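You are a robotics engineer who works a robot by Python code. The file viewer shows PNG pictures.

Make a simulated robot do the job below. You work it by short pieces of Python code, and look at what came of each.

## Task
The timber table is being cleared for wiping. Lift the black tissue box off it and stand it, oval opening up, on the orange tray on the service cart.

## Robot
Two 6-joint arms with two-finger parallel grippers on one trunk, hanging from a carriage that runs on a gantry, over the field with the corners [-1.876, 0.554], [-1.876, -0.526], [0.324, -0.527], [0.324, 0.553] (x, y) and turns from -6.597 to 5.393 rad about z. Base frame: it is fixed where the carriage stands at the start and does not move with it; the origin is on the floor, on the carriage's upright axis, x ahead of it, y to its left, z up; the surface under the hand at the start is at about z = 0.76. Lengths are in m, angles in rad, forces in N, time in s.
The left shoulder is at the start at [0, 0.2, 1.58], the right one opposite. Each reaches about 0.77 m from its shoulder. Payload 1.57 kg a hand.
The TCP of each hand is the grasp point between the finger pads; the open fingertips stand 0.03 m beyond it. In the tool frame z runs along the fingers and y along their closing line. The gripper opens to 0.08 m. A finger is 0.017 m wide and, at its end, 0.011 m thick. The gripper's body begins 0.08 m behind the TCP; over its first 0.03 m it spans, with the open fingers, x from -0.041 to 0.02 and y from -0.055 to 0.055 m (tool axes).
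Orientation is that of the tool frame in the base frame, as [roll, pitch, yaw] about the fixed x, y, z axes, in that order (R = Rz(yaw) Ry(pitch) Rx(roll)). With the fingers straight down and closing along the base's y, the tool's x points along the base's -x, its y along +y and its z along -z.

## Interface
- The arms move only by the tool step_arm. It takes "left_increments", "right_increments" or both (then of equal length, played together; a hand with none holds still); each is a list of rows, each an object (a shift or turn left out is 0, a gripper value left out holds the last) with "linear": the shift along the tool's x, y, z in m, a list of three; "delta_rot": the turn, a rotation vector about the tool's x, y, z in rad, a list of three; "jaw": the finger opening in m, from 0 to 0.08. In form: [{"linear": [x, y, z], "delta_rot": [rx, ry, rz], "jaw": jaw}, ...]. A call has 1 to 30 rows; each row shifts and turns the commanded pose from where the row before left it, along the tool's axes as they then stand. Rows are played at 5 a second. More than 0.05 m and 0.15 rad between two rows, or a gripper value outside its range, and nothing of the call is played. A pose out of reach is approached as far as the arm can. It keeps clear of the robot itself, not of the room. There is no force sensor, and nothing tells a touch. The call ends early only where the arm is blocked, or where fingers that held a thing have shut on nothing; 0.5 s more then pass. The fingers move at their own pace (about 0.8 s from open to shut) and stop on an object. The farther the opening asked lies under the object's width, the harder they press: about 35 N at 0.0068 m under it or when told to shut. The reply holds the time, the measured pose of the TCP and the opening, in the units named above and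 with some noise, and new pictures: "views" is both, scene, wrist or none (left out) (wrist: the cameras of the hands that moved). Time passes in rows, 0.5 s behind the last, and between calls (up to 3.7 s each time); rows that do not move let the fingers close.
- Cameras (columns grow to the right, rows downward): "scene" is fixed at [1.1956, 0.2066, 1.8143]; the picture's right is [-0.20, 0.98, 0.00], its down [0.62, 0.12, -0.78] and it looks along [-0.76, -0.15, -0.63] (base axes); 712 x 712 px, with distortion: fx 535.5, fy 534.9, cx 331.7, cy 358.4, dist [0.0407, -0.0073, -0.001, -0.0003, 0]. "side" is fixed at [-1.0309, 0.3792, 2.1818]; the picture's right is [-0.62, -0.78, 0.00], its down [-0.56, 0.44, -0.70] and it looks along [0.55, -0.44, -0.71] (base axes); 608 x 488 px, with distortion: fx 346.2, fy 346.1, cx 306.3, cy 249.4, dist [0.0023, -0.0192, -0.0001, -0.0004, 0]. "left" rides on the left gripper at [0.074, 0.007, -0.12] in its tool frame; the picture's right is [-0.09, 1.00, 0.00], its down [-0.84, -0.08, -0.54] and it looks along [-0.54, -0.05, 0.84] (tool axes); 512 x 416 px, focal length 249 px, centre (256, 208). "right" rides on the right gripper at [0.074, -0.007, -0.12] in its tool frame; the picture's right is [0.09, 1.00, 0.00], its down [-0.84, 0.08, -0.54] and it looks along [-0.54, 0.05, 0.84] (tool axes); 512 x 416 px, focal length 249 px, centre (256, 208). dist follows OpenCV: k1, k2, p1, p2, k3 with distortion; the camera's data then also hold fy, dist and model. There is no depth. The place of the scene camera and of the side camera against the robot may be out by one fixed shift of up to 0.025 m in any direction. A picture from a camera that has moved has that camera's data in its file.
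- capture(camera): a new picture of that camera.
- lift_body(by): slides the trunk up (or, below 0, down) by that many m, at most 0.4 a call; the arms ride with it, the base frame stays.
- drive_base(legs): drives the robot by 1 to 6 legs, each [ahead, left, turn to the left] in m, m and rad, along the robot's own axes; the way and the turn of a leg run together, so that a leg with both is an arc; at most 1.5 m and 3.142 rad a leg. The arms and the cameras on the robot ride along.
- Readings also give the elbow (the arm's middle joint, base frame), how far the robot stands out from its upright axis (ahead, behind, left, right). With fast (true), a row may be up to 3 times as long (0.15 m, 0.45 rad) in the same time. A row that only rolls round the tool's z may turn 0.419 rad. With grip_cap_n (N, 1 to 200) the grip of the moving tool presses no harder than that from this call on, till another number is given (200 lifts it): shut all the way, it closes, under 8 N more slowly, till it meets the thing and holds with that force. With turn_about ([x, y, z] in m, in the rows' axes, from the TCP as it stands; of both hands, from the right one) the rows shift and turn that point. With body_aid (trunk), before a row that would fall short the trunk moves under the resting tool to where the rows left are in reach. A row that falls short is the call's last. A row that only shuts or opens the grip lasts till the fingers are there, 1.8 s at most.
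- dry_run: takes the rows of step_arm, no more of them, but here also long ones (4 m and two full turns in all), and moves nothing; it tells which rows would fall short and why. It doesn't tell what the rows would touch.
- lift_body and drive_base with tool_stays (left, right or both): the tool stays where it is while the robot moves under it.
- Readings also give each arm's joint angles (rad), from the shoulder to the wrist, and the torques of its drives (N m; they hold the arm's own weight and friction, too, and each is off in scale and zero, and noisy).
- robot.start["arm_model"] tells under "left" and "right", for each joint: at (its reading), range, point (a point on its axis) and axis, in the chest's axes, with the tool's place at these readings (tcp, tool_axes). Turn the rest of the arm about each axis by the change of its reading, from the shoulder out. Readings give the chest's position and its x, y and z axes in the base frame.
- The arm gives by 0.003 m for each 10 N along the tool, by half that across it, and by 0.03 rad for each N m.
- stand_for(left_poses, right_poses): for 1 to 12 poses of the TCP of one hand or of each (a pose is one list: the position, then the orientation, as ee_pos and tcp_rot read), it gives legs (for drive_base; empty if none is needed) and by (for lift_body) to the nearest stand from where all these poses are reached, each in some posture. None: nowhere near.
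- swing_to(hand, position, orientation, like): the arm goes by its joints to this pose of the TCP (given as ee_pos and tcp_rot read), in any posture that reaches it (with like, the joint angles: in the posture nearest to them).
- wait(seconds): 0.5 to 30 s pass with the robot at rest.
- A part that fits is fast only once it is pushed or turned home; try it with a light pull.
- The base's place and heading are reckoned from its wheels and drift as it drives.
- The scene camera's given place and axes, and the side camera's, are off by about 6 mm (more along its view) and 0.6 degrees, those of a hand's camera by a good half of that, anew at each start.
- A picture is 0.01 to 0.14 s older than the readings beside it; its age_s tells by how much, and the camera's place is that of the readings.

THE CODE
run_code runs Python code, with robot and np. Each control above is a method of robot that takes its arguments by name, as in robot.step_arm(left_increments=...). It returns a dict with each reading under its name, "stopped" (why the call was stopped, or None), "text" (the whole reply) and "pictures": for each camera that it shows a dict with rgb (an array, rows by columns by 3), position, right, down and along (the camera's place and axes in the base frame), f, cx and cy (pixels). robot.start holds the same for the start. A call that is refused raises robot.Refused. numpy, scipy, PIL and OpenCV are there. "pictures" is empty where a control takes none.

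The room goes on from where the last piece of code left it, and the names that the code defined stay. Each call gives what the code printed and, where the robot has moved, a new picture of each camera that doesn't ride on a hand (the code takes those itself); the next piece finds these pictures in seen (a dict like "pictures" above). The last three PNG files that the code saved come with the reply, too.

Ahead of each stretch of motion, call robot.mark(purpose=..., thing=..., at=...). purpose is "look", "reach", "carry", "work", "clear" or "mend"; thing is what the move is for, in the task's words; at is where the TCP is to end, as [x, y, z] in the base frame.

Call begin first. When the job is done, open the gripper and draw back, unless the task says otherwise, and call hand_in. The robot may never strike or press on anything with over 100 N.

Request:
begin()

```text
The code runs in /workdir/runs/start0.
time_s: 0.0
left_ee_pos: [0.2708, 0.3859, 0.9301]
left_tcp_rot: [-3.141, -0.001, -3.14]
left_grip_width: 0.0802
left_joint angles: [0.602, 0.424, 0.0, 0.536, 0.0, -0.96, -0.602]
left_joint torques: [-0.05, 6.43, -0.19, 2.4, 0.04, 0.03, 0.01]
left_elbow: [0.1282, 0.2871, 1.3166]
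right_ee_pos: [0.3354, 0.0076, 0.9828]
right_tcp_rot: [3.141, 0.0, 3.14]
right_grip_width: 0.0801
right_joint angles: [-0.552, 0.702, 0.0, 0.258, 0.0, -0.96, 0.552]
right_joint torques: [0.42, 15.22, 0.09, 2.0, 0.04, -0.07, -0.06]
right_elbow: [0.1874, -0.0857, 1.369]
trunk travel left (down, up): [-0.579, 0.057]
robot x, y, heading: [-0.0009, 0.0028, -0.002]
stands out: [0.386, 0.094, 0.441, 0.286]
chest position: [0.0005, 0.0003, 1.5796]
chest axes: [[1.0, 0.0, 0.0], [0.0, 1.0, 0.0], [0.0, 0.0, 1.0]]
at 0 s; pictures: scene, side
```

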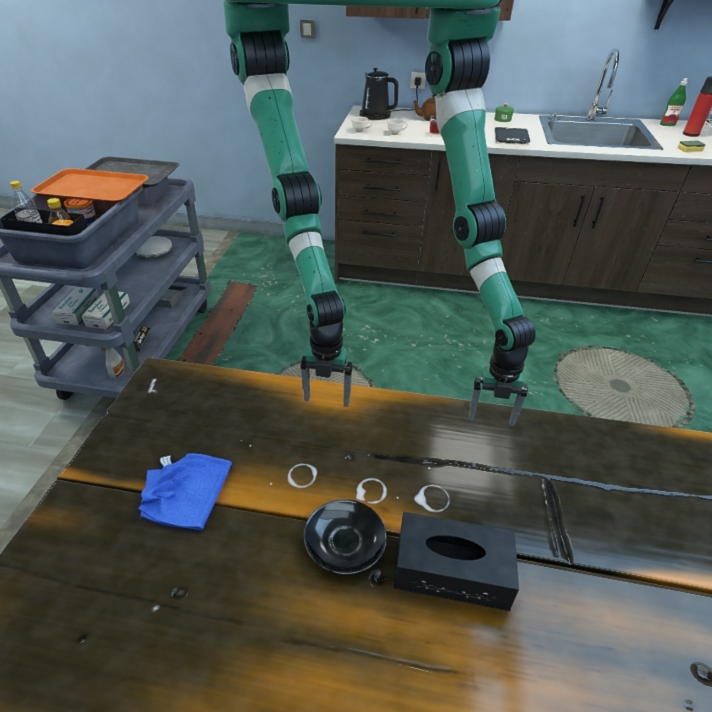

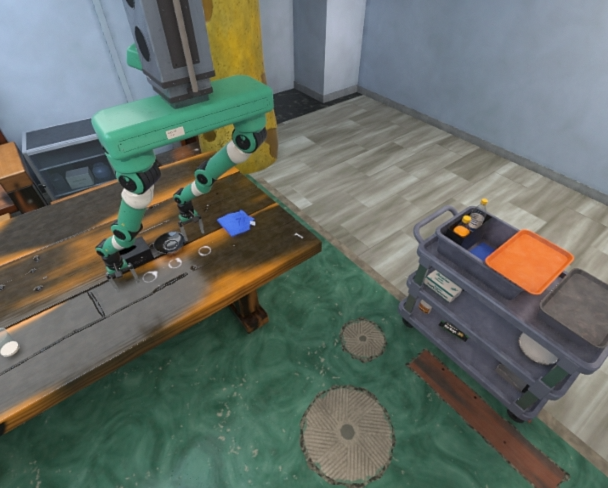

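```python
from PIL import Image
import cv2, json
S=robot.start
print(S.keys())
print(S['arm_model'])
for k,p in S['pictures'].items():
    print(k,{a:b for a,b in p.items() if a!='rgb'})
def crop(p,box,s,name):
    im=Image.fromarray(np.asarray(p['rgb']).astype(np.uint8)).crop(box)
    im=im.resize((int(im.width*s),int(im.height*s)),Image.BICUBIC); im.save(name)
sc=S['pictures']['scene']; sd=S['pictures']['side']
crop(sc,(290,470,550,640),4,'a.png')
crop(sc,(0,130,220,300),5,'b.png')
crop(sd,(420,180,608,360),5,'c.png')
```

```text
dict_keys(['stopped', 'text', 'time_s', 'left_ee_pos', 'left_tcp_rot', 'left_grip_width', 'left_joint angles', 'left_joint torques', 'left_elbow', 'right_ee_pos', 'right_tcp_rot', 'right_grip_width', 'right_joint angles', 'right_joint torques', 'right_elbow', 'trunk travel left (down, up)', 'robot x, y, heading', 'stands out', 'chest position', 'chest axes', 'pictures', 'arm_model'])
{'left': {'at': [0.60196, 0.42429, 0.0, 0.53617, -0.0007, -0.95993, -0.60196], 'range': [[-1.8675, 1.8675], [-1.15192, 2.16421], [0.0, 0.0], [0.03491, 2.56563], [-2.86234, 2.86234], [-0.95993, 2.00713], [-3.00197, 3.00197]], 'point': [[0.0, 0.1996, 0.0952], [0.0, 0.1996, 0.0], [0.0308, 0.2208, -0.0828], [0.1279, 0.2874, -0.2623], [0.1629, 0.3115, -0.3328], [0.2709, 0.3857, -0.4244], [0.2709, 0.3857, -0.4944]], 'axis': [[0.0, 0.0, 1.0], [0.5662, -0.8242, 0.0], [0.0, 0.0, 0.0], [0.5662, -0.8242, 0.0], [-0.6755, -0.464, 0.5731], [0.5659, -0.8245, -0.0006], [-0.0001, -0.0008, 1.0]], 'slides': [False, False, False, False, False, False, False], 'tcp': [0.2709, 0.3859, -0.6494], 'tool_axes': [[-1.0, 0.0005, -0.0001], [0.0005, 1.0, 0.0008], [0.0001, 0.0008, -1.0]]}, 'right': {'at': [-0.55117, 0.7011, 0.0, 0.25901, 0.0, -0.95993, 0.55117], 'range': [[-1.8675, 1.8675], [-1.15192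, 2.16421], [0.0, 0.0], [0.03491, 2.56563], [-2.86234, 2.86234], [-0.95993, 2.00713], [-3.00197, 3.00197]], 'point': [[0.0, -0.1996, 0.0952], [0.0, -0.1996, 0.0], [0.0499, -0.1689, -0.0694], [0.1882, -0.0839, -0.2099], [0.2244, -0.0616, -0.2804], [0.3359, 0.007, -0.3721], [0.3359, 0.007, -0.4421]], 'axis': [[0.0, 0.0, -1.0], [0.5237, -0.8519, 0.0], [0.0, 0.0, 0.0], [0.5237, -0.8519, 0.0], [0.6979, 0.429, -0.5735], [0.5238, -0.8519, 0.0001], [0.0001, 0.0, -1.0]], 'slides': [False, False, False, False, False, False, False], 'tcp': [0.336, 0.007, -0.5971], 'tool_axes': [[-1.0, -0.0001, -0.0001], [-0.0001, 1.0, 0.0], [0.0001, 0.0, -1.0]]}}
scene {'position': array([1.1956, 0.2066, 1.8143]), 'right': array([-0.1956,  0.9807,  0.    ]), 'down': array([ 0.6195,  0.1236, -0.7752]), 'along': array([-0.7603, -0.1516, -0.6317]), 'f': 535.5, 'cx': 331.7, 'cy': 358.4, 'fy': 534.9, 'dist': array([ 0.0407, -0.0073, -0.001 , -0.0003,  0.    ]), 'model': 'radial', 'age_s': 0.039}
right {'position': array([0.2629, 0.0014, 1.1034]), 'right': array([-9.240e-02,  9.957e-01, -2.000e-04]), 'down': array([0.8364, 0.0778, 0.5425]), 'along': array([ 0.5402,  0.0499, -0.84  ]), 'f': 248.6, 'cx': 256.0, 'cy': 208.0, 'age_s': 0.046}
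left {'position': array([0.1967, 0.3919, 1.0524]), 'right': array([0.092 , 0.9958, 0.002 ]), 'down': array([ 0.8365, -0.0784,  0.5423]), 'along': array([ 0.5402, -0.0482, -0.8402]), 'f': 248.6, 'cx': 256.0, 'cy': 208.0, 'age_s': 0.018}
side {'position': array([-1.0309,  0.3792,  2.1818]), 'right': array([-0.6207, -0.7841,  0.    ]), 'down': array([-0.5583,  0.4419, -0.7022]), 'along': array([ 0.5506, -0.4358, -0.712 ]), 'f': 346.2, 'cx': 306.3, 'cy': 249.4, 'fy': 346.1, 'dist': array([ 0.0023, -0.0192, -0.0001, -0.0004,  0.    ]), 'model': 'radial', 'age_s': 0.02}
at 0 s; pictures: a.png, b.png, c.png
```

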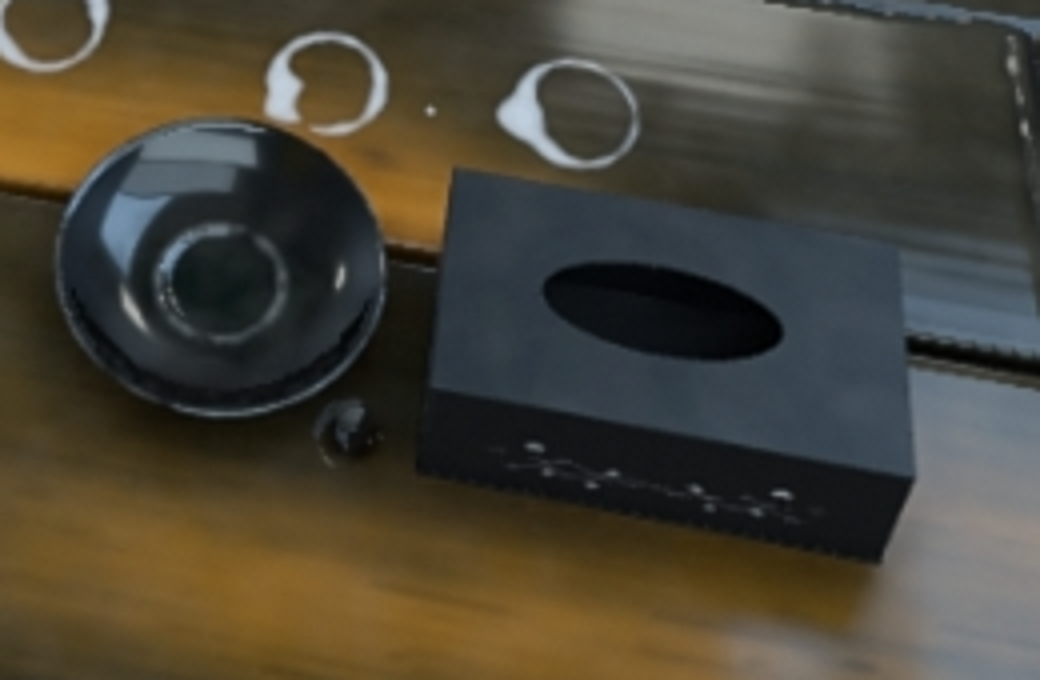

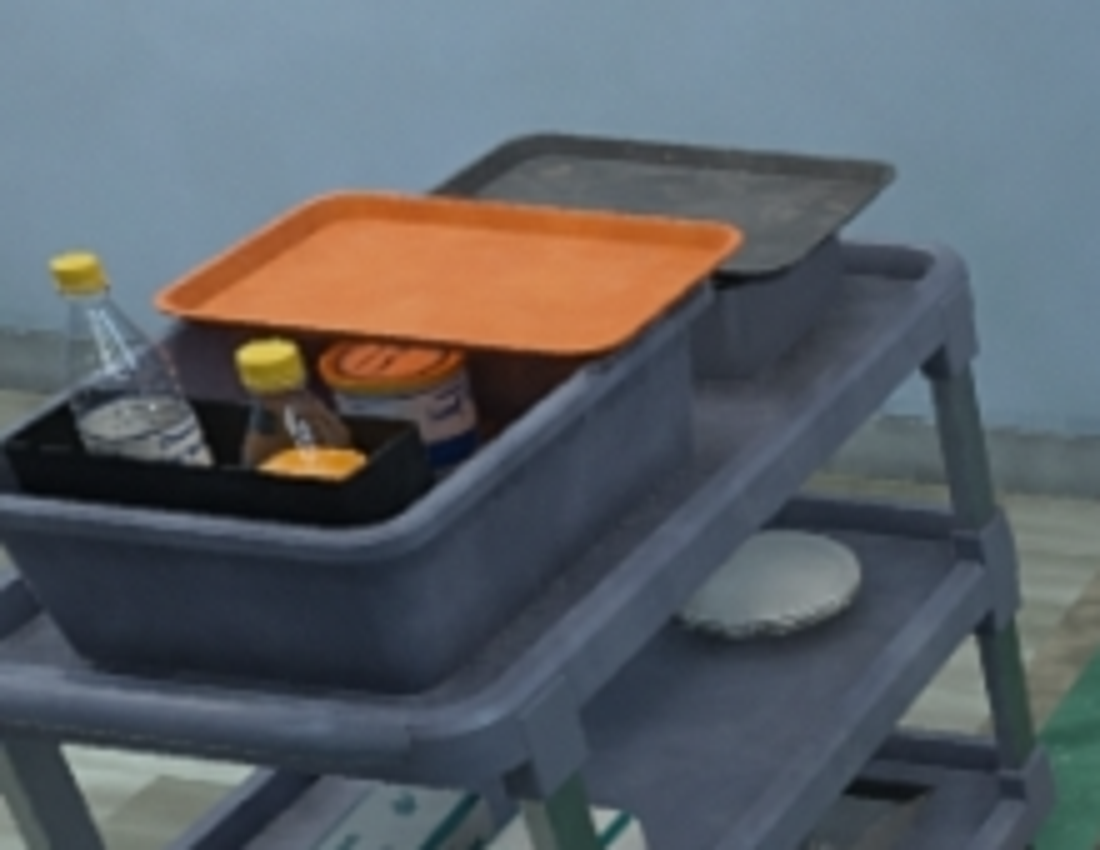

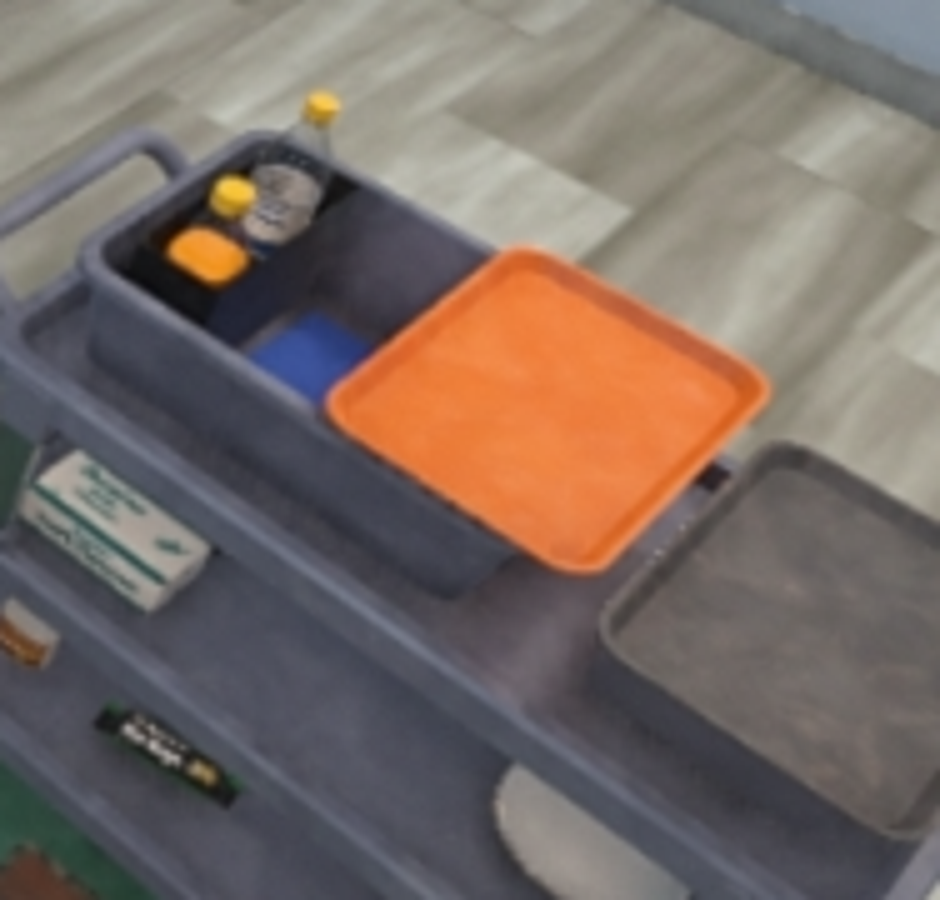

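```python
crop(S['pictures']['left'],(0,0,512,416),2,'a.png')
crop(S['pictures']['right'],(0,0,512,416),2,'b.png')
crop(sd,(80,190,240,310),6,'c.png')
```

```text
at 0 s; pictures: a.png, b.png, c.png
```

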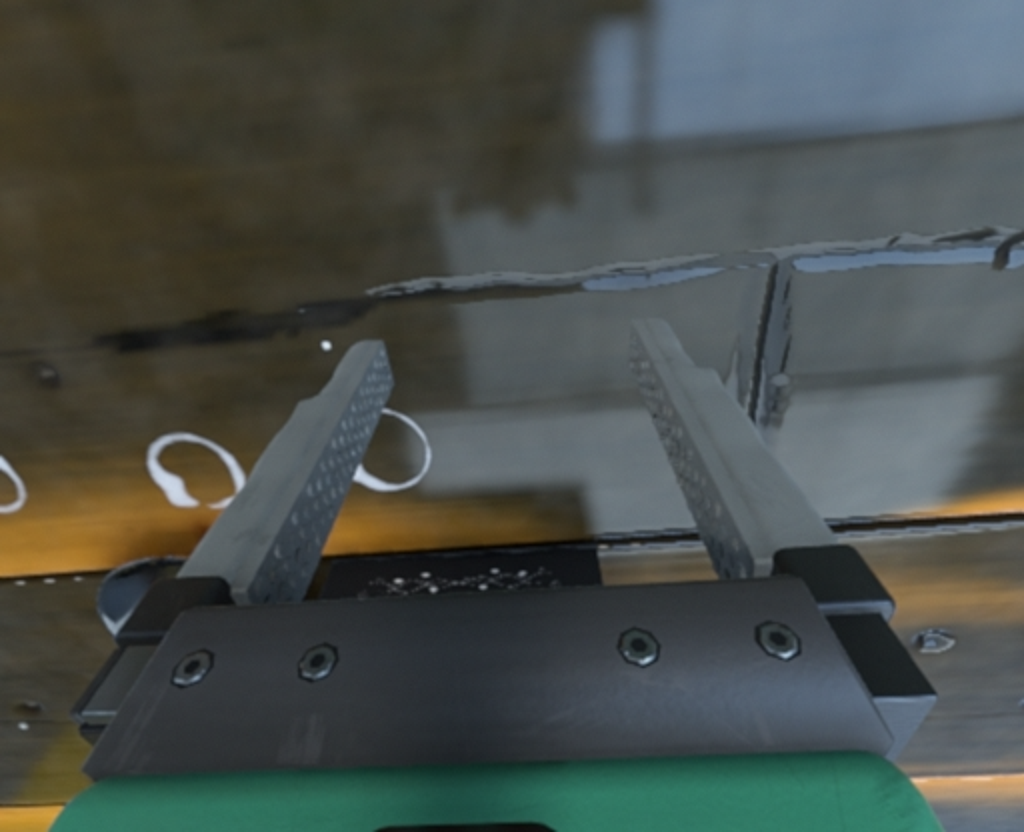

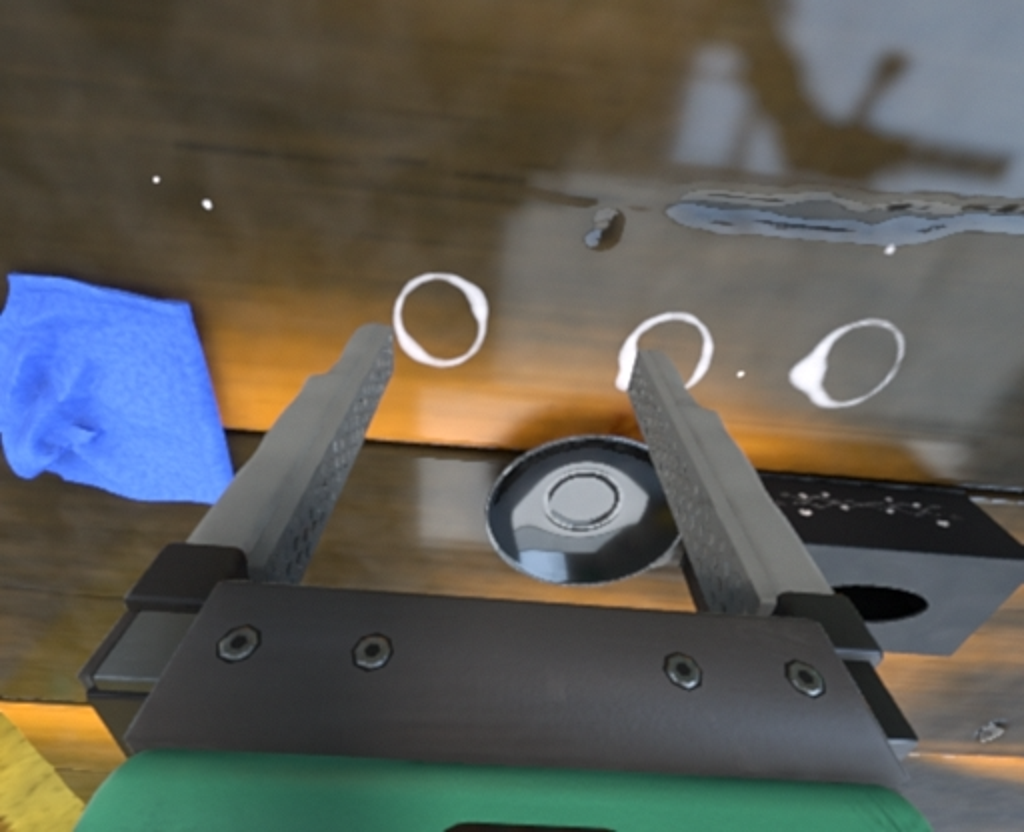

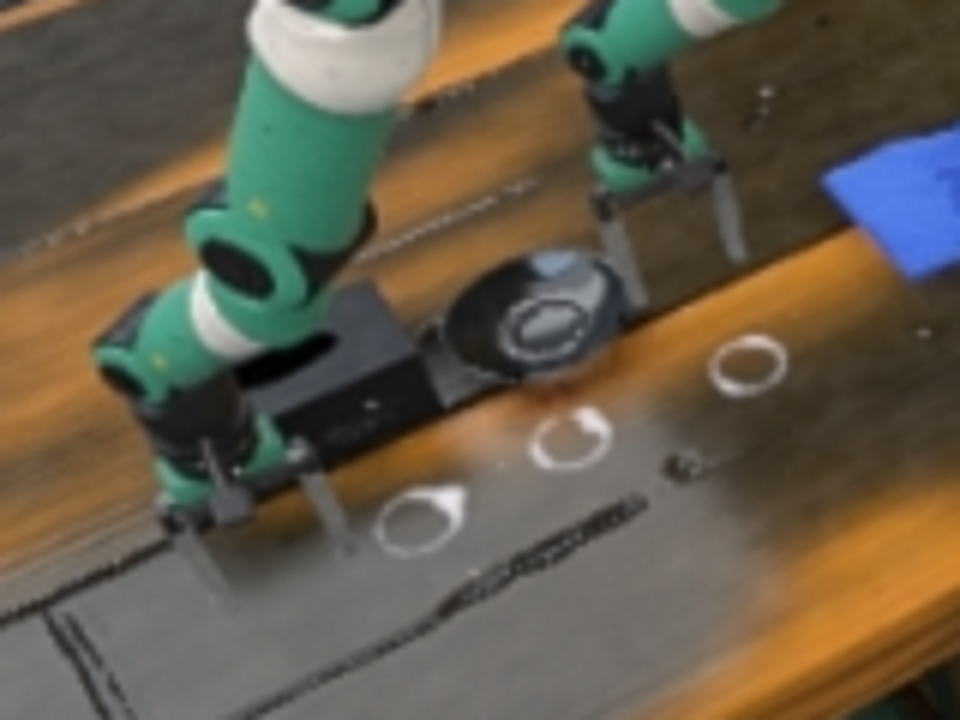

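```python
from scipy.spatial.transform import Rotation as Rot
from scipy.optimize import least_squares
np.set_printoptions(precision=4,suppress=True,linewidth=150)
def KD(p):
    K=np.array([[p['f'],0,p['cx']],[0,p.get('fy',p['f']),p['cy']],[0,0,1.]])
    return K,np.array(p.get('dist',np.zeros(5)),float)
def ray(p,uv):
    K,D=KD(p)
    n=cv2.undistortPoints(np.array([[uv]],float),K,D)[0,0]
    d=n[0]*np.array(p['right'])+n[1]*np.array(p['down'])+np.array(p['along'])
    return np.array(p['position'],float),d/np.linalg.norm(d)
def onz(p,uv,z):
    o,d=ray(p,uv); return o+d*(z-o[2])/d[2]
def proj(p,X):
    K,D=KD(p)
    R=np.array([p['right'],p['down'],p['along']])
    Xc=(np.atleast_2d(X)-p['position'])@R.T
    return cv2.projectPoints(Xc.astype(float),np.zeros(3),np.zeros(3),K,D)[0][:,0]
def tri(obs):
    A=np.zeros((3,3));b=np.zeros(3)
    for p,uv in obs:
        o,d=ray(p,uv);M=np.eye(3)-np.outer(d,d);A+=M;b+=M@o
    X=np.linalg.solve(A,b)
    return X,[np.round(proj(p,X)[0]-uv,1) for p,uv in obs]
def un(box,s): return lambda x,y:(box[0]+(x+.5)/s-.5,box[1]+(y+.5)/s-.5)
L0=S['pictures']['left'];R0=S['pictures']['right']
a=un((290,470),4); h=un((0,0),2); c=un((80,190),6)
print('table marks')
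print(tri([(sc,a(431,110)),(R0,h(740,374))]))
print(tri([(L0,h(326,345)),(R0,h(889,249))]))
print(tri([(sc,(348,457)),(R0,h(603,228)),(L0,h(46,376)),(sd,c(682,466))]))
print('top corners')
print(tri([(sc,a(455,168)),(sd,c(418,352))]))
print(tri([(sc,a(431,387)),(sd,c(369,279))]))
print(tri([(sc,a(915,477)),(R0,h(950,655))]))
for z in (0.82,0.83,0.84):
    print(z,[onz(sc,a(*q),z) for q in [(455,168),(898,247),(915,477),(431,387)]])
    print('  oval',[onz(sc,a(*q),z) for q in [(543,290),(784,331),(668,263),(660,357)]])
print('bottom',[onz(sc,a(*q),0.76) for q in [(416,470),(881,563)]])
print('bottom L',[onz(L0,h(*q),0.76) for q in [(329,559),(597,545)]], onz(R0,h(966,492),0.76))
b=un((0,130),5); c2=un((420,180),5)
print('tray')
for q,r in [((158,300),(520,246)),((335,192),(772,388)),((742,232),(585,574)),((600,354),(327,405))]:
    print(tri([(sc,b(*q)),(sd,c2(*r))]))
print('caps',tri([(sc,b(77,265)),(sd,c2(322,102))]),tri([(sc,b(268,353)),(sd,c2(234,190))]))
```

```text
table marks
(array([0.42  , 0.1984, 0.7716]), [array([-3.9,  1.5]), array([ 7.2, -0.9])])
(array([0.323 , 0.2613, 0.7597]), [array([0.9, 2.5]), array([ 0.2, -2.6])])
(array([0.3252, 0.0754, 0.7728]), [array([0.3, 2.1]), array([ 8.4, -1.6]), array([-3.2,  5.2]), array([2. , 0.2])])
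top corners
(array([0.5172, 0.2252, 0.8644]), [array([1.2, 0.3]), array([ 0.4, -0.2])])
(array([0.64  , 0.2253, 0.8635]), [array([1.4, 0.3]), array([ 0.4, -0.2])])
(array([0.6398, 0.4373, 0.8507]), [array([-4.8,  3.3]), array([8.1, 1.2])])
0.82 [array([0.4853, 0.2236, 0.82  ]), array([0.4871, 0.4547, 0.82  ]), array([0.6135, 0.4541, 0.82  ]), array([0.6144, 0.2235, 0.82  ])]
  oval [array([0.5497, 0.2747, 0.82  ]), array([0.5483, 0.3952, 0.82  ]), array([0.5209, 0.3374, 0.82  ]), array([0.5754, 0.3342, 0.82  ])]
0.83 [array([0.4924, 0.2234, 0.83  ]), array([0.4942, 0.4522, 0.83  ]), array([0.6194, 0.4516, 0.83  ]), array([0.6202, 0.2234, 0.83  ])]
  oval [array([0.5562, 0.274 , 0.83  ]), array([0.5548, 0.3933, 0.83  ]), array([0.5277, 0.3361, 0.83  ]), array([0.5816, 0.3329, 0.83  ])]
0.84 [array([0.4995, 0.2232, 0.84  ]), array([0.5014, 0.4497, 0.84  ]), array([0.6252, 0.4491, 0.84  ]), array([0.6261, 0.2232, 0.84  ])]
  oval [array([0.5627, 0.2733, 0.84  ]), array([0.5614, 0.3914, 0.84  ]), array([0.5345, 0.3347, 0.84  ]), array([0.5879, 0.3316, 0.84  ])]
bottom [array([0.6257, 0.2216, 0.76  ]), array([0.6266, 0.4495, 0.76  ])]
bottom L [array([0.5149, 0.205 , 0.76  ]), array([0.5193, 0.434 , 0.76  ])] [0.5271 0.4409 0.76  ]
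tray
(array([-0.6706, -1.404 ,  0.9426]), [array([2. , 1.8]), array([ 0.9, -1.5])])
(array([-0.9354, -1.413 ,  0.9359]), [array([2.1, 2. ]), array([ 1.3, -1.9])])
(array([-0.932 , -1.0286,  0.937 ]), [array([1.4, 1.3]), array([ 1. , -1.4])])
(array([-0.6713, -1.0265,  0.937 ]), [array([0.7, 0.6]), array([ 0.4, -0.6])])
caps (array([-0.4592, -1.2785,  1.064 ]), [array([1.3, 1.2]), array([ 0.5, -0.9])]) (array([-0.459 , -1.1487,  1.0107]), [array([1.4, 1.3]), array([ 0.6, -1. ])])
at 0 s; pictures: none, as the robot has not moved
```

```python
from PIL import ImageDraw
def cropg(p,box,s,name,gamma=1.0,pts=None,lines=None,ret=False):
    A=np.asarray(p['rgb']).astype(float)/255
    im=Image.fromarray((255*A**gamma).astype(np.uint8)).crop(box)
    im=im.resize((int(im.width*s),int(im.height*s)),Image.BICUBIC)
    d=ImageDraw.Draw(im)
    T=lambda q:((q[0]-box[0]+.5)*s-.5,(q[1]-box[1]+.5)*s-.5)
    if pts is not None:
        for q in proj(p,np.array(pts)):
            x,y=T(q); d.ellipse((x-2,y-2,x+2,y+2),fill=(255,0,0))
    if lines is not None:
        for l in lines: d.line([T(q) for q in proj(p,np.array(l))],fill=(0,255,0),width=1)
    if ret: return im
    im.save(name)
def pose(r,hand): return np.array(r[hand+'_ee_pos']),Rot.from_euler('xyz',r[hand+'_tcp_rot']).as_matrix()
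def tips(r,hand):
    p,R=pose(r,hand); w=r[hand+'_grip_width']/2+0.0055
    return [p+R@np.array([0,s*w,0.03]) for s in (-1,1)]
T0=tips(S,'left')+tips(S,'right')
cropg(sc,(280,330,550,440),4.5,'a.png',0.8,T0)
cropg(sd,(90,200,220,300),8,'b.png',0.8,T0)
cropg(sc,(385,500,530,620),7,'c.png',0.45)
```

```text
at 0 s; pictures: a.png, b.png, c.png
```

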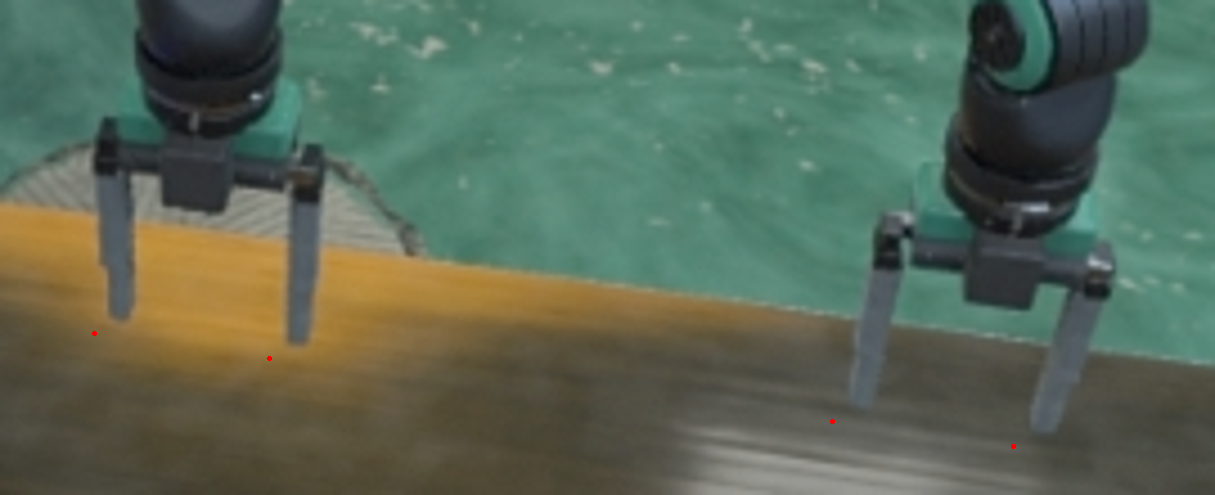

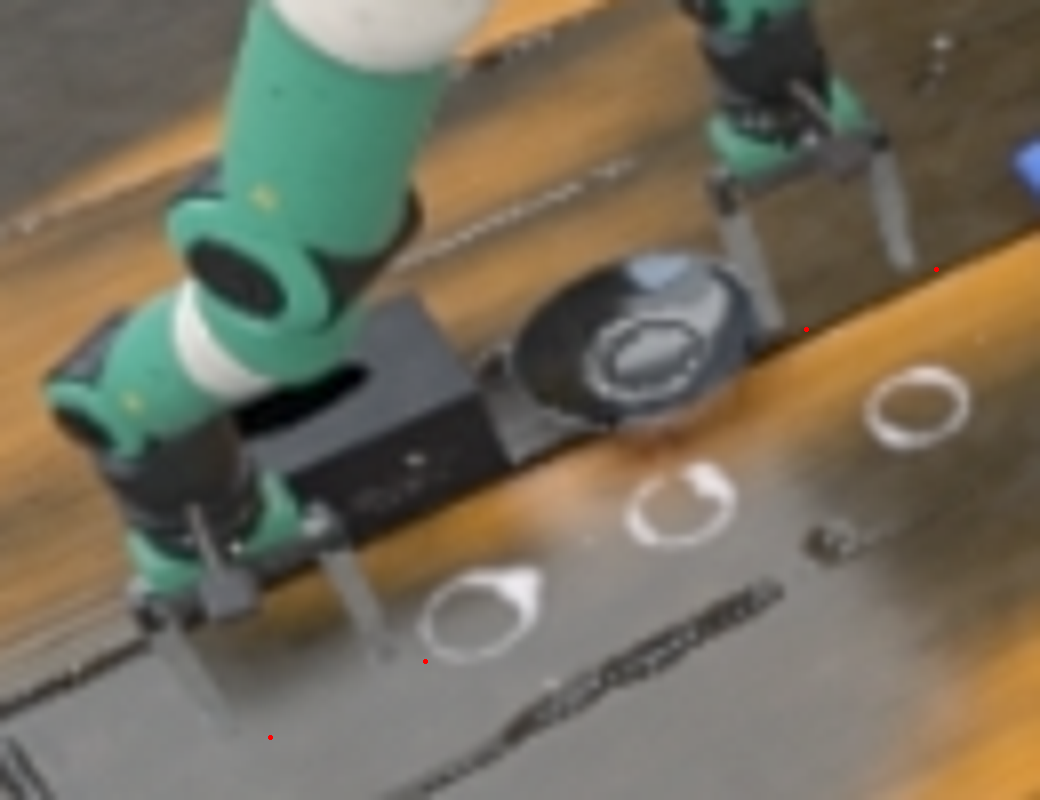

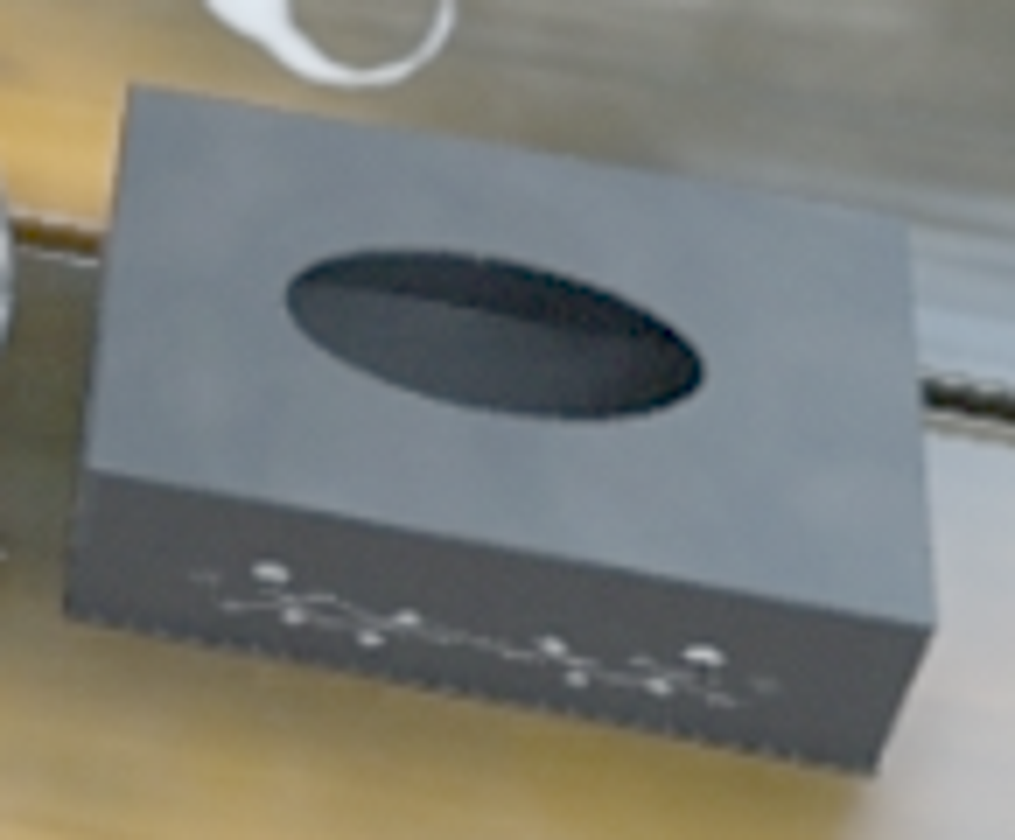

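```python
fa=un((280,330),4.5); fb=un((90,200),8); fc=un((385,500),7)
cams={'sc':sc,'sd':sd,'L':L0,'R':R0}
def adj(p,t,r):
    q=dict(p);M=Rot.from_rotvec(r).as_matrix()
    q['position']=np.array(p['position'])+t
    for k in('right','down','along'): q[k]=M@np.array(p[k])
    return q
known=[('sc',T0[0],fa(860,404)),('sc',T0[1],fa(1044,428)),('sc',T0[2],fa(121,316)),('sc',T0[3],fa(298,340)),
       ('sd',T0[0],fb(388,655)),('sd',T0[1],fb(232,730)),('sd',T0[2],fb(774,328)),('sd',T0[3],fb(906,268)),
       ('L',T0[0]+[-.006,0,0],h(368,341)),('L',T0[1]+[-.006,0,0],h(648,320)),('R',T0[2]+[-.006,0,0],h(376,325)),('R',T0[3]+[-.006,0,0],h(654,351))]
table=[[('sc',a(431,110)),('R',h(740,374)),('sd',fb(589,540))],
       [('L',h(326,345)),('R',h(889,249)),('sd',fb(551,684))],
       [('sc',(348,457)),('R',h(603,228)),('L',h(46,376)),('sd',fb(830,543))],
       [('sc',(302,475)),('R',h(440,319)),('sd',fb(918,406))],
       [('R',h(156,179)),('sd',fb(937,68))][:1]+[('sc',(241,441))],
       [('R',h(207,204)),('sc',(250,445)),('sd',fb(975,329))]]
# corners: (sx,sy,top)
cor=[('sc',(-1,-1,1),fc(131,84)),('sc',(-1,1,1),fc(908,224)),('sc',(1,1,1),fc(937,625)),('sc',(1,-1,1),fc(89,468)),
     ('sc',(1,-1,0),fc(63,612)),('sc',(1,1,0),fc(876,778)),
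     ('sd',(-1,-1,1),fb(478,389)),('sd',(1,-1,1),fb(412,293)),('sd',(-1,-1,0),fb(513,467)),
     ('L',(-1,-1,0),h(329,559)),('L',(-1,1,0),h(597,545)),('R',(-1,1,0),h(966,492)),('R',(1,1,1),h(950,655))]
free=[[('sc',b(77,265)),('sd',c2(322,102))],[('sc',b(268,353)),('sd',c2(234,190))]]
def boxpt(B,s):
    cx,cy,yaw,w,l,z0,hh=B
    M=Rot.from_euler('z',yaw).as_matrix()
    return np.array([cx,cy,z0])+M@np.array([s[0]*w/2,s[1]*l/2,s[2]*hh])
def unpack(x):
    sh=x[:3];C={}
    for i,k in enumerate(cams):
        t=x[3+6*i:6+6*i];r=x[6+6*i:9+6*i]
        C[k]=adj(cams[k],t+(sh if k in('sc','sd') else 0),r)
    return C,x[27:34],x[34:34+2*len(table)].reshape(-1,2),x[34+2*len(table):].reshape(-1,3)
def res(x):
    C,B,tp,fp=unpack(x);r=list(x[:3]/0.015)
    for i,k in enumerate(cams):
        f=1 if k in('sc','sd') else .55
        r+=list(x[3+6*i:6+6*i]/(0.005*f))+list(x[6+6*i:9+6*i]/(0.007*f))
    for k,X,uv in known: r+=list((proj(C[k],X)[0]-uv)/(0.7 if k in('sc','sd') else 2.5))
    for o,q in zip(table,tp):
        for k,uv in o: r+=list((proj(C[k],np.r_[q,B[5]])[0]-uv)/0.8)
    for o,q in zip(free,fp):
        for k,uv in o: r+=list((proj(C[k],q)[0]-uv)/0.6)
    for k,s,uv in cor: r+=list((proj(C[k],boxpt(B,s))[0]-uv)/0.5)
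    r.append((B[5]-0.76)/0.01)
    return np.array(r)
x0=np.r_[np.zeros(27),[.57,.33,0,.125,.225,.76,.085],np.ravel([onz(cams[o[0][0]],o[0][1],.76)[:2] for o in table]),[-.46,-1.28,1.06,-.46,-1.15,1.01]]
sol=least_squares(res,x0,loss='soft_l1',x_scale=0.01)
C,B,tp,fp=unpack(sol.x)
print('shift',sol.x[:3]);print(sol.x[3:27].reshape(4,6));print('box',B);print(fp);print(np.round(res(sol.x),1))
print('sd',np.sqrt(np.diag(np.linalg.inv(sol.jac.T@sol.jac)))[27:34])
zt=B[5]+B[6]
ov=np.array([onz(C['sc'],fc(*q),zt) for q in [(286,297),(320,262),(400,250),(500,260),(600,290),(680,335),(705,372),(670,408),(580,421),(480,410),(380,378),(310,332)]])
print(ov, cv2.fitEllipse((ov[:,:2]*1000).astype(np.float32)))
# inner floor/wall line
o,d=ray(C['sc'],fc(480,308)); xw=B[0]-B[3]/2+0.003; print('inner floor',o+d*(xw-o[0])/d[0])
print('bowl',tri([(C['sc'],a(221,267)),(C['sd'],fb(636,340)),(C['R'],h(590,510))]))
```

```text
shift [ 0.0002 -0.0176 -0.004 ]
[[ 0.0015 -0.0029 -0.0012  0.0038 -0.0052 -0.0048]
 [-0.0015  0.0013  0.0007  0.0016  0.0056 -0.0025]
 [ 0.0024  0.0012  0.0029 -0.0078  0.0016  0.0032]
 [-0.0007 -0.0003  0.0021 -0.0036  0.0031  0.0066]]
box [ 0.579   0.3205 -0.0083  0.1235  0.2249  0.7645  0.0797]
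[[-0.4691 -1.2993  1.0448]
 [-0.4684 -1.1694  0.9916]]
[  0.   -1.2  -0.3   0.3  -0.6  -0.2   0.5  -0.7  -0.7  -0.3   0.3   0.1   0.2   0.8  -0.4   0.9   0.4   1.   -2.    0.4   0.8  -0.3  -0.1   0.8
  -0.9   0.8   1.7   0.1  -0.6  -0.6  -0.3   0.2  -0.2  -0.2  -0.1  -0.5   0.   -0.6   0.3  22.6 -12.  -24.4   9.5   1.9   0.3   0.2  -0.   -0.2
   0.3  -1.2   0.3  -0.7   0.1   0.5   0.1   0.1  -0.2  -0.7   0.6   1.3   0.    0.2  -0.7   2.4   0.7   0.3  -0.2  -1.6   0.5  -0.8  -1.3   0.
  -0.7  -0.1   0.2  -0.4  -0.2  -0.1   0.1   0.3  -0.2  -0.2   0.1   0.6   1.1  26.7   5.   -0.   -0.1  -0.    0.1   0.1   0.1   0.1  -0.2  -0.6
   0.5   0.2  -0.1   0.5   2.   -1.   -0.7   0.2   0.2  -0.1  -0.4  -0.    0.3   0.3  -0.6   0.5   0.9   3.6  -0.5  -0.2  -0.2  -1.3  -0.5   0.5
  -0.1   0.5]
sd [0.0014 0.0012 0.0048 0.0012 0.0012 0.0016 0.0013]
[[0.5775 0.2586 0.8442]
 [0.5644 0.2676 0.8442]
 [0.556  0.2899 0.8442]
 [0.5536 0.3181 0.8442]
 [0.5576 0.3461 0.8442]
 [0.5675 0.368  0.8442]
 [0.5777 0.3746 0.8442]
 [0.5907 0.3648 0.8442]
 [0.5996 0.3403 0.8442]
 [0.6018 0.3132 0.8442]
 [0.5976 0.2857 0.8442]
 [0.5872 0.2659 0.8442]] ((577.5997314453125, 316.5832214355469), (48.022518157958984, 114.7923812866211), 179.11380004882812)
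inner floor [0.5203 0.3228 0.7675]
bowl (array([0.5592, 0.0952, 0.7859]), [array([ 0.8, -0.3]), array([0.1, 0.4]), array([-1.3,  1.6])])
at 0 s; pictures: none, as the robot has not moved
```

```python
known[6]=('sd',T0[3],fb(774,328)); known[7]=('sd',T0[2],fb(906,268))
table[5]=table[5][:2]
sol=least_squares(res,x0,loss='soft_l1',x_scale=0.01)
C,B,tp,fp=unpack(sol.x); cal=sol.x.copy()
print('shift',sol.x[:3]);print(sol.x[3:27].reshape(4,6));print('box',B);print(fp);print(np.abs(res(sol.x)).max())
zt=B[5]+B[6]
ovpx=[(286,297),(320,262),(400,250),(500,260),(600,290),(680,335),(705,372),(670,408),(580,421),(480,410),(380,378),(310,332)]
ov=np.array([onz(C['sc'],fc(*q),zt) for q in ovpx])
print(cv2.fitEllipse((ov[:,:2]*1000).astype(np.float32)))
def fix(p,k):
    i=list(cams).index(k)
    return adj(p,cal[3+6*i:6+6*i]+cal[:3],cal[6+6*i:9+6*i])
# tray outline fit
def omask(p,box):
    A=np.asarray(p['rgb']).astype(np.float32)[box[1]:box[3],box[0]:box[2]]
    A=cv2.resize(A,None,fx=4,fy=4,interpolation=cv2.INTER_CUBIC)
    m=((A[...,0]-A[...,2])>75).astype(np.uint8)
    m=cv2.morphologyEx(m,cv2.MORPH_OPEN,np.ones((3,3),np.uint8))
    cs,_=cv2.findContours(m,cv2.RETR_EXTERNAL,cv2.CHAIN_APPROX_NONE)
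    cc=max(cs,key=cv2.contourArea)[:,0].astype(float)
    return (cc[::8]+.5)/4-.5+box[:2]
k1=omask(sc,(20,160,160,206));k2=omask(sd,(480,220,585,300))
def rrect(cx,cy,z,yaw,w,l,r,n=12):
    P=[]
    for i,(sx,sy) in enumerate([(1,1),(-1,1),(-1,-1),(1,-1)]):
        for t in np.linspace(0,np.pi/2,n)+i*np.pi/2:
            P.append([sx*(w/2-r)+r*np.cos(t),sy*(l/2-r)+r*np.sin(t),0])
    P.append(P[0])
    return np.array(P)@Rot.from_euler('z',yaw).as_matrix().T+[cx,cy,z]
def rt(x):
    P=rrect(*x);r=[]
    for cam,k in((C['sc'],k1),(C['sd'],k2)):
        poly=proj(cam,P).astype(np.float32)
        r+=[cv2.pointPolygonTest(poly,(float(u),float(v)),True) for u,v in k]
    return np.array(r)
st=least_squares(rt,[-.81,-1.24,.92,0.01,.29,.39,.03],loss='soft_l1',diff_step=1e-3,x_scale=0.01)
TR=st.x;print('tray',TR,np.median(np.abs(st.fun)))
cropg(C['sc'],(0,130,220,300),5,'a.png',0.7,lines=[rrect(*TR)])
cropg(C['sd'],(420,180,608,360),5,'b.png',0.7,lines=[rrect(*TR)])
print('tub rim',[onz(C['sc'],b(*q),TR[2]-.022) for q in [(385,545),(712,290)]],[onz(C['sd'],c2(*q),TR[2]-.022) for q in [(80,255),(250,130),(330,425),(495,250)]])
print('counter',onz(C['sc'],(336,280),0),onz(C['sc'],(700,312),0))
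print('table corner',onz(C['sc'],(145,360),.76),onz(C['sd'],(322,243),.76))
```

```text
shift [ 0.0043 -0.0158 -0.0057]
[[ 0.001  -0.0023 -0.0008  0.0022 -0.0024 -0.0037]
 [-0.0006  0.0009  0.0002 -0.0026  0.0062  0.0003]
 [ 0.0022  0.0011  0.0034 -0.0073  0.001   0.0033]
 [-0.0011 -0.0002  0.0028 -0.0042  0.0027  0.0054]]
box [ 0.5798  0.3207 -0.0082  0.1236  0.2247  0.7647  0.0798]
[[-0.4617 -1.296   1.0525]
 [-0.4614 -1.1666  0.9991]]
4.191507848905417
((578.48291015625, 316.8427429199219), (48.10542297363281, 114.76319122314453), 179.10491943359375)
tray [-0.8041 -1.2388  0.9241 -0.0036  0.2834  0.4113  0.0458] 0.3013841245765683
tub rim [array([-0.3744, -1.0555,  0.9021]), array([-0.8621, -1.0434,  0.9021])] [array([-0.3749, -1.062 ,  0.9021]), array([-0.3631, -1.4024,  0.9021]), array([-0.6841, -1.0523,  0.9021]), array([-0.6527, -1.4314,  0.9021])]
counter [-1.7568 -0.3583  0.    ] [-1.8014  1.8014  0.    ]
table corner [ 0.0645 -0.6134  0.76  ] [ 0.0408 -0.608   0.76  ]
at 0 s; pictures: a.png, b.png
```

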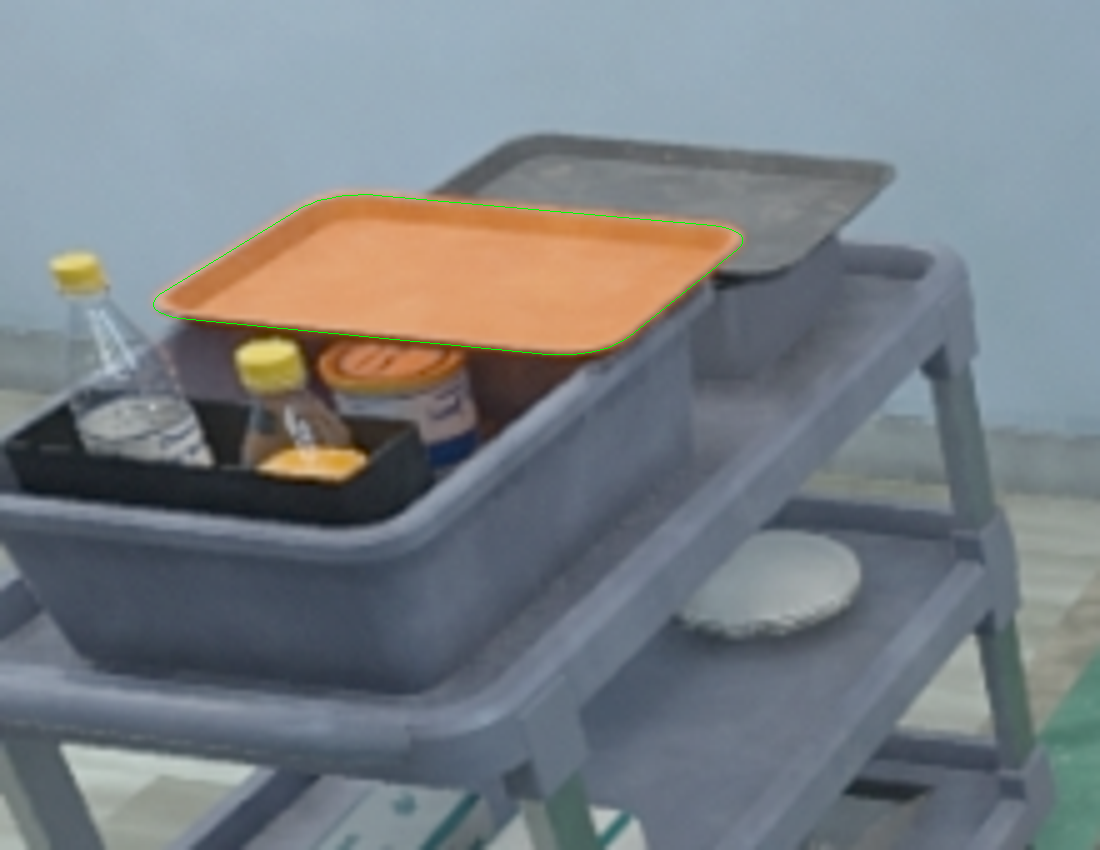

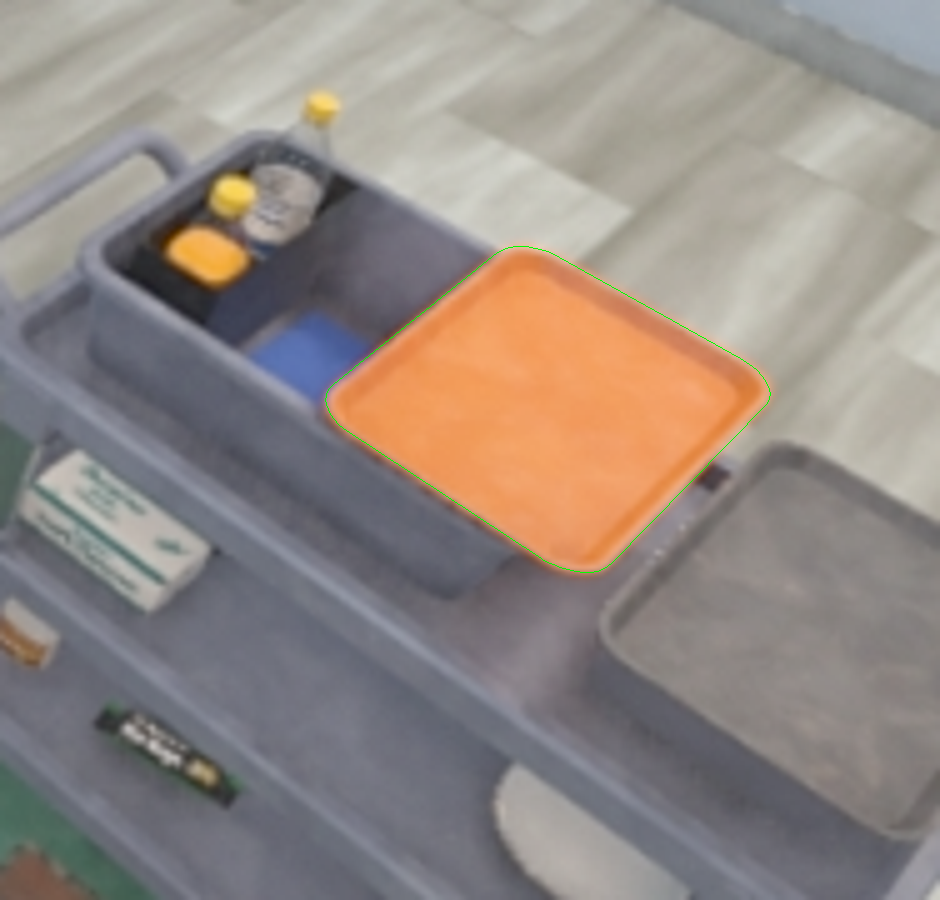

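```python
AM=S['arm_model']['left']
lo,hi=np.array(AM['range']).T
def fk(q):
    R=np.eye(3);t=np.zeros(3)
    for i in range(7):
        ax=np.array(AM['axis'][i]); 
        if not ax.any(): continue
        Ri=Rot.from_rotvec(ax/np.linalg.norm(ax)*(q[i]-AM['at'][i])).as_matrix();pt=np.array(AM['point'][i])
        t=t+R@(pt-Ri@pt);R=R@Ri
    return R@np.array(AM['tcp'])+t,R@np.array(AM['tool_axes']).T
idx=[0,1,3,4,5,6]
def ik(p,R,q0):
    def f(x):
        q=np.zeros(7);q[idx]=x;pp,RR=fk(q)
        return np.r_[pp-p,0.3*Rot.from_matrix(RR@R.T).as_rotvec()]
    s=least_squares(f,np.clip(np.array(q0)[idx],lo[idx]+1e-4,hi[idx]-1e-4),bounds=(lo[idx],hi[idx]))
    q=np.zeros(7);q[idx]=s.x;return q,np.linalg.norm(s.fun)
Rz=lambda t:Rot.from_euler('z',t).as_matrix()
def Rg(phi,yaw=0): return Rz(yaw)@np.array([[0,np.cos(phi),np.sin(phi)],[1,0,0],[0,np.sin(phi),-np.cos(phi)]]).T
def shell(xy,R,q0):
    ok=[]
    for z in np.arange(-0.72,-0.40,0.005):
        q,e=ik(np.r_[xy,z],R,q0)
        if e<2e-4: ok.append((z,q))
    return (round(ok[0][0],3),round(ok[-1][0],3),ok[len(ok)//2][1]) if ok else None
for phi in (0.4,0.5):
    for off in [(0.33,0.225),(0.30,0.225),(0.30,0.19),(0.28,0.25)]:
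        print(phi,off,shell(np.array(off)+[0,.2],Rg(phi),[.4,.4,0,.7,-.4,-.9,-1.8]))
    for hd in (-2.6,-2.8):
        for dx in (-0.1,-0.16):
            o=Rz(-hd)@np.array([dx,-1.226-(-0.522+0.2*np.cos(hd)),0])
            print('  place',phi,hd,dx,shell(o[:2]+[0,.2],Rg(phi,-np.pi-hd),[.9,.6,0,.7,-.1,-.9,-2.7]))
print(robot.dry_run(left_increments=[{'linear':[0,0,0.01]}]*10)['text'])
print(robot.stand_for(left_poses=[[-0.752,-1.226,0.97]+list(Rot.from_matrix(Rg(.5,np.pi)).as_euler('xyz'))])['text'])
```

```text
0.4 (0.33, 0.225) (np.float64(-0.615), np.float64(-0.605), array([ 0.3957,  0.5142,  0.    ,  0.484 , -0.4784, -0.8954, -1.683 ]))
0.4 (0.3, 0.225) (np.float64(-0.635), np.float64(-0.62), array([ 0.4307,  0.3913,  0.    ,  0.6342, -0.4662, -0.9062, -1.7326]))
0.4 (0.3, 0.19) (np.float64(-0.645), np.float64(-0.63), array([ 0.3303,  0.3608,  0.    ,  0.6336, -0.4824, -0.9174, -1.6188]))
0.4 (0.28, 0.25) (np.float64(-0.64), np.float64(-0.62), array([ 0.5268,  0.3772,  0.    ,  0.6321, -0.4623, -0.8551, -1.818 ]))
  place 0.4 -2.6 -0.1 (np.float64(-0.5), np.float64(-0.49), array([ 0.809 ,  0.8108,  0.    ,  0.451 , -0.1111, -0.8736, -2.8667]))
  place 0.4 -2.6 -0.16 (np.float64(-0.47), np.float64(-0.47), array([ 0.685 ,  0.9004,  0.    ,  0.3734, -0.1683, -0.902 , -2.7176]))
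  place 0.4 -2.8 -0.1 (np.float64(-0.52), np.float64(-0.505), array([ 1.0004,  0.7039,  0.    ,  0.6034, -0.1112, -0.9197, -2.8626]))
  place 0.4 -2.8 -0.16 (np.float64(-0.495), np.float64(-0.49), array([ 0.8722,  0.7913,  0.    ,  0.5154, -0.1697, -0.9365, -2.7094]))
0.5 (0.33, 0.225) (np.float64(-0.61), np.float64(-0.605), array([ 0.3423,  0.4824,  0.    ,  0.52  , -0.605 , -0.9173, -1.5584]))
0.5 (0.3, 0.225) (np.float64(-0.63), np.float64(-0.615), array([ 0.3736,  0.365 ,  0.    ,  0.655 , -0.5973, -0.9168, -1.5985]))
0.5 (0.3, 0.19) (np.float64(-0.64), np.float64(-0.63), array([ 0.2686,  0.3845,  0.    ,  0.5338, -0.6405, -0.8842, -1.4333]))
0.5 (0.28, 0.25) (np.float64(-0.635), np.float64(-0.615), array([ 0.4711,  0.3409,  0.    ,  0.6696, -0.5975, -0.8623, -1.6798]))
  place 0.5 -2.6 -0.1 (np.float64(-0.515), np.float64(-0.485), array([ 0.7989,  0.6774,  0.    ,  0.6574, -0.146 , -0.8513, -2.842 ]))
  place 0.5 -2.6 -0.16 (np.float64(-0.49), np.float64(-0.47), array([ 0.6699,  0.759 ,  0.    ,  0.5834, -0.2202, -0.8817, -2.6818]))
  place 0.5 -2.8 -0.1 (np.float64(-0.54), np.float64(-0.5), array([ 0.9895,  0.6162,  0.    ,  0.6857, -0.1563, -0.8202, -2.8232]))
  place 0.5 -2.8 -0.16 (np.float64(-0.515), np.float64(-0.49), array([ 0.8561,  0.6901,  0.    ,  0.6322, -0.2316, -0.8651, -2.6588]))
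left hand would fall short: row 1, 2, 3, 4, 5, 6, 7, 8, 9, 10 (row 1: the arm is stretched; short by 0.004 m and 0.0 rad; the last pose is in reach with the trunk moved by -0.1 m; with body_aid the robot looks for a place from which the rows are in reach)
legs: None
by: None
at 0 s; pictures: scene, side
```

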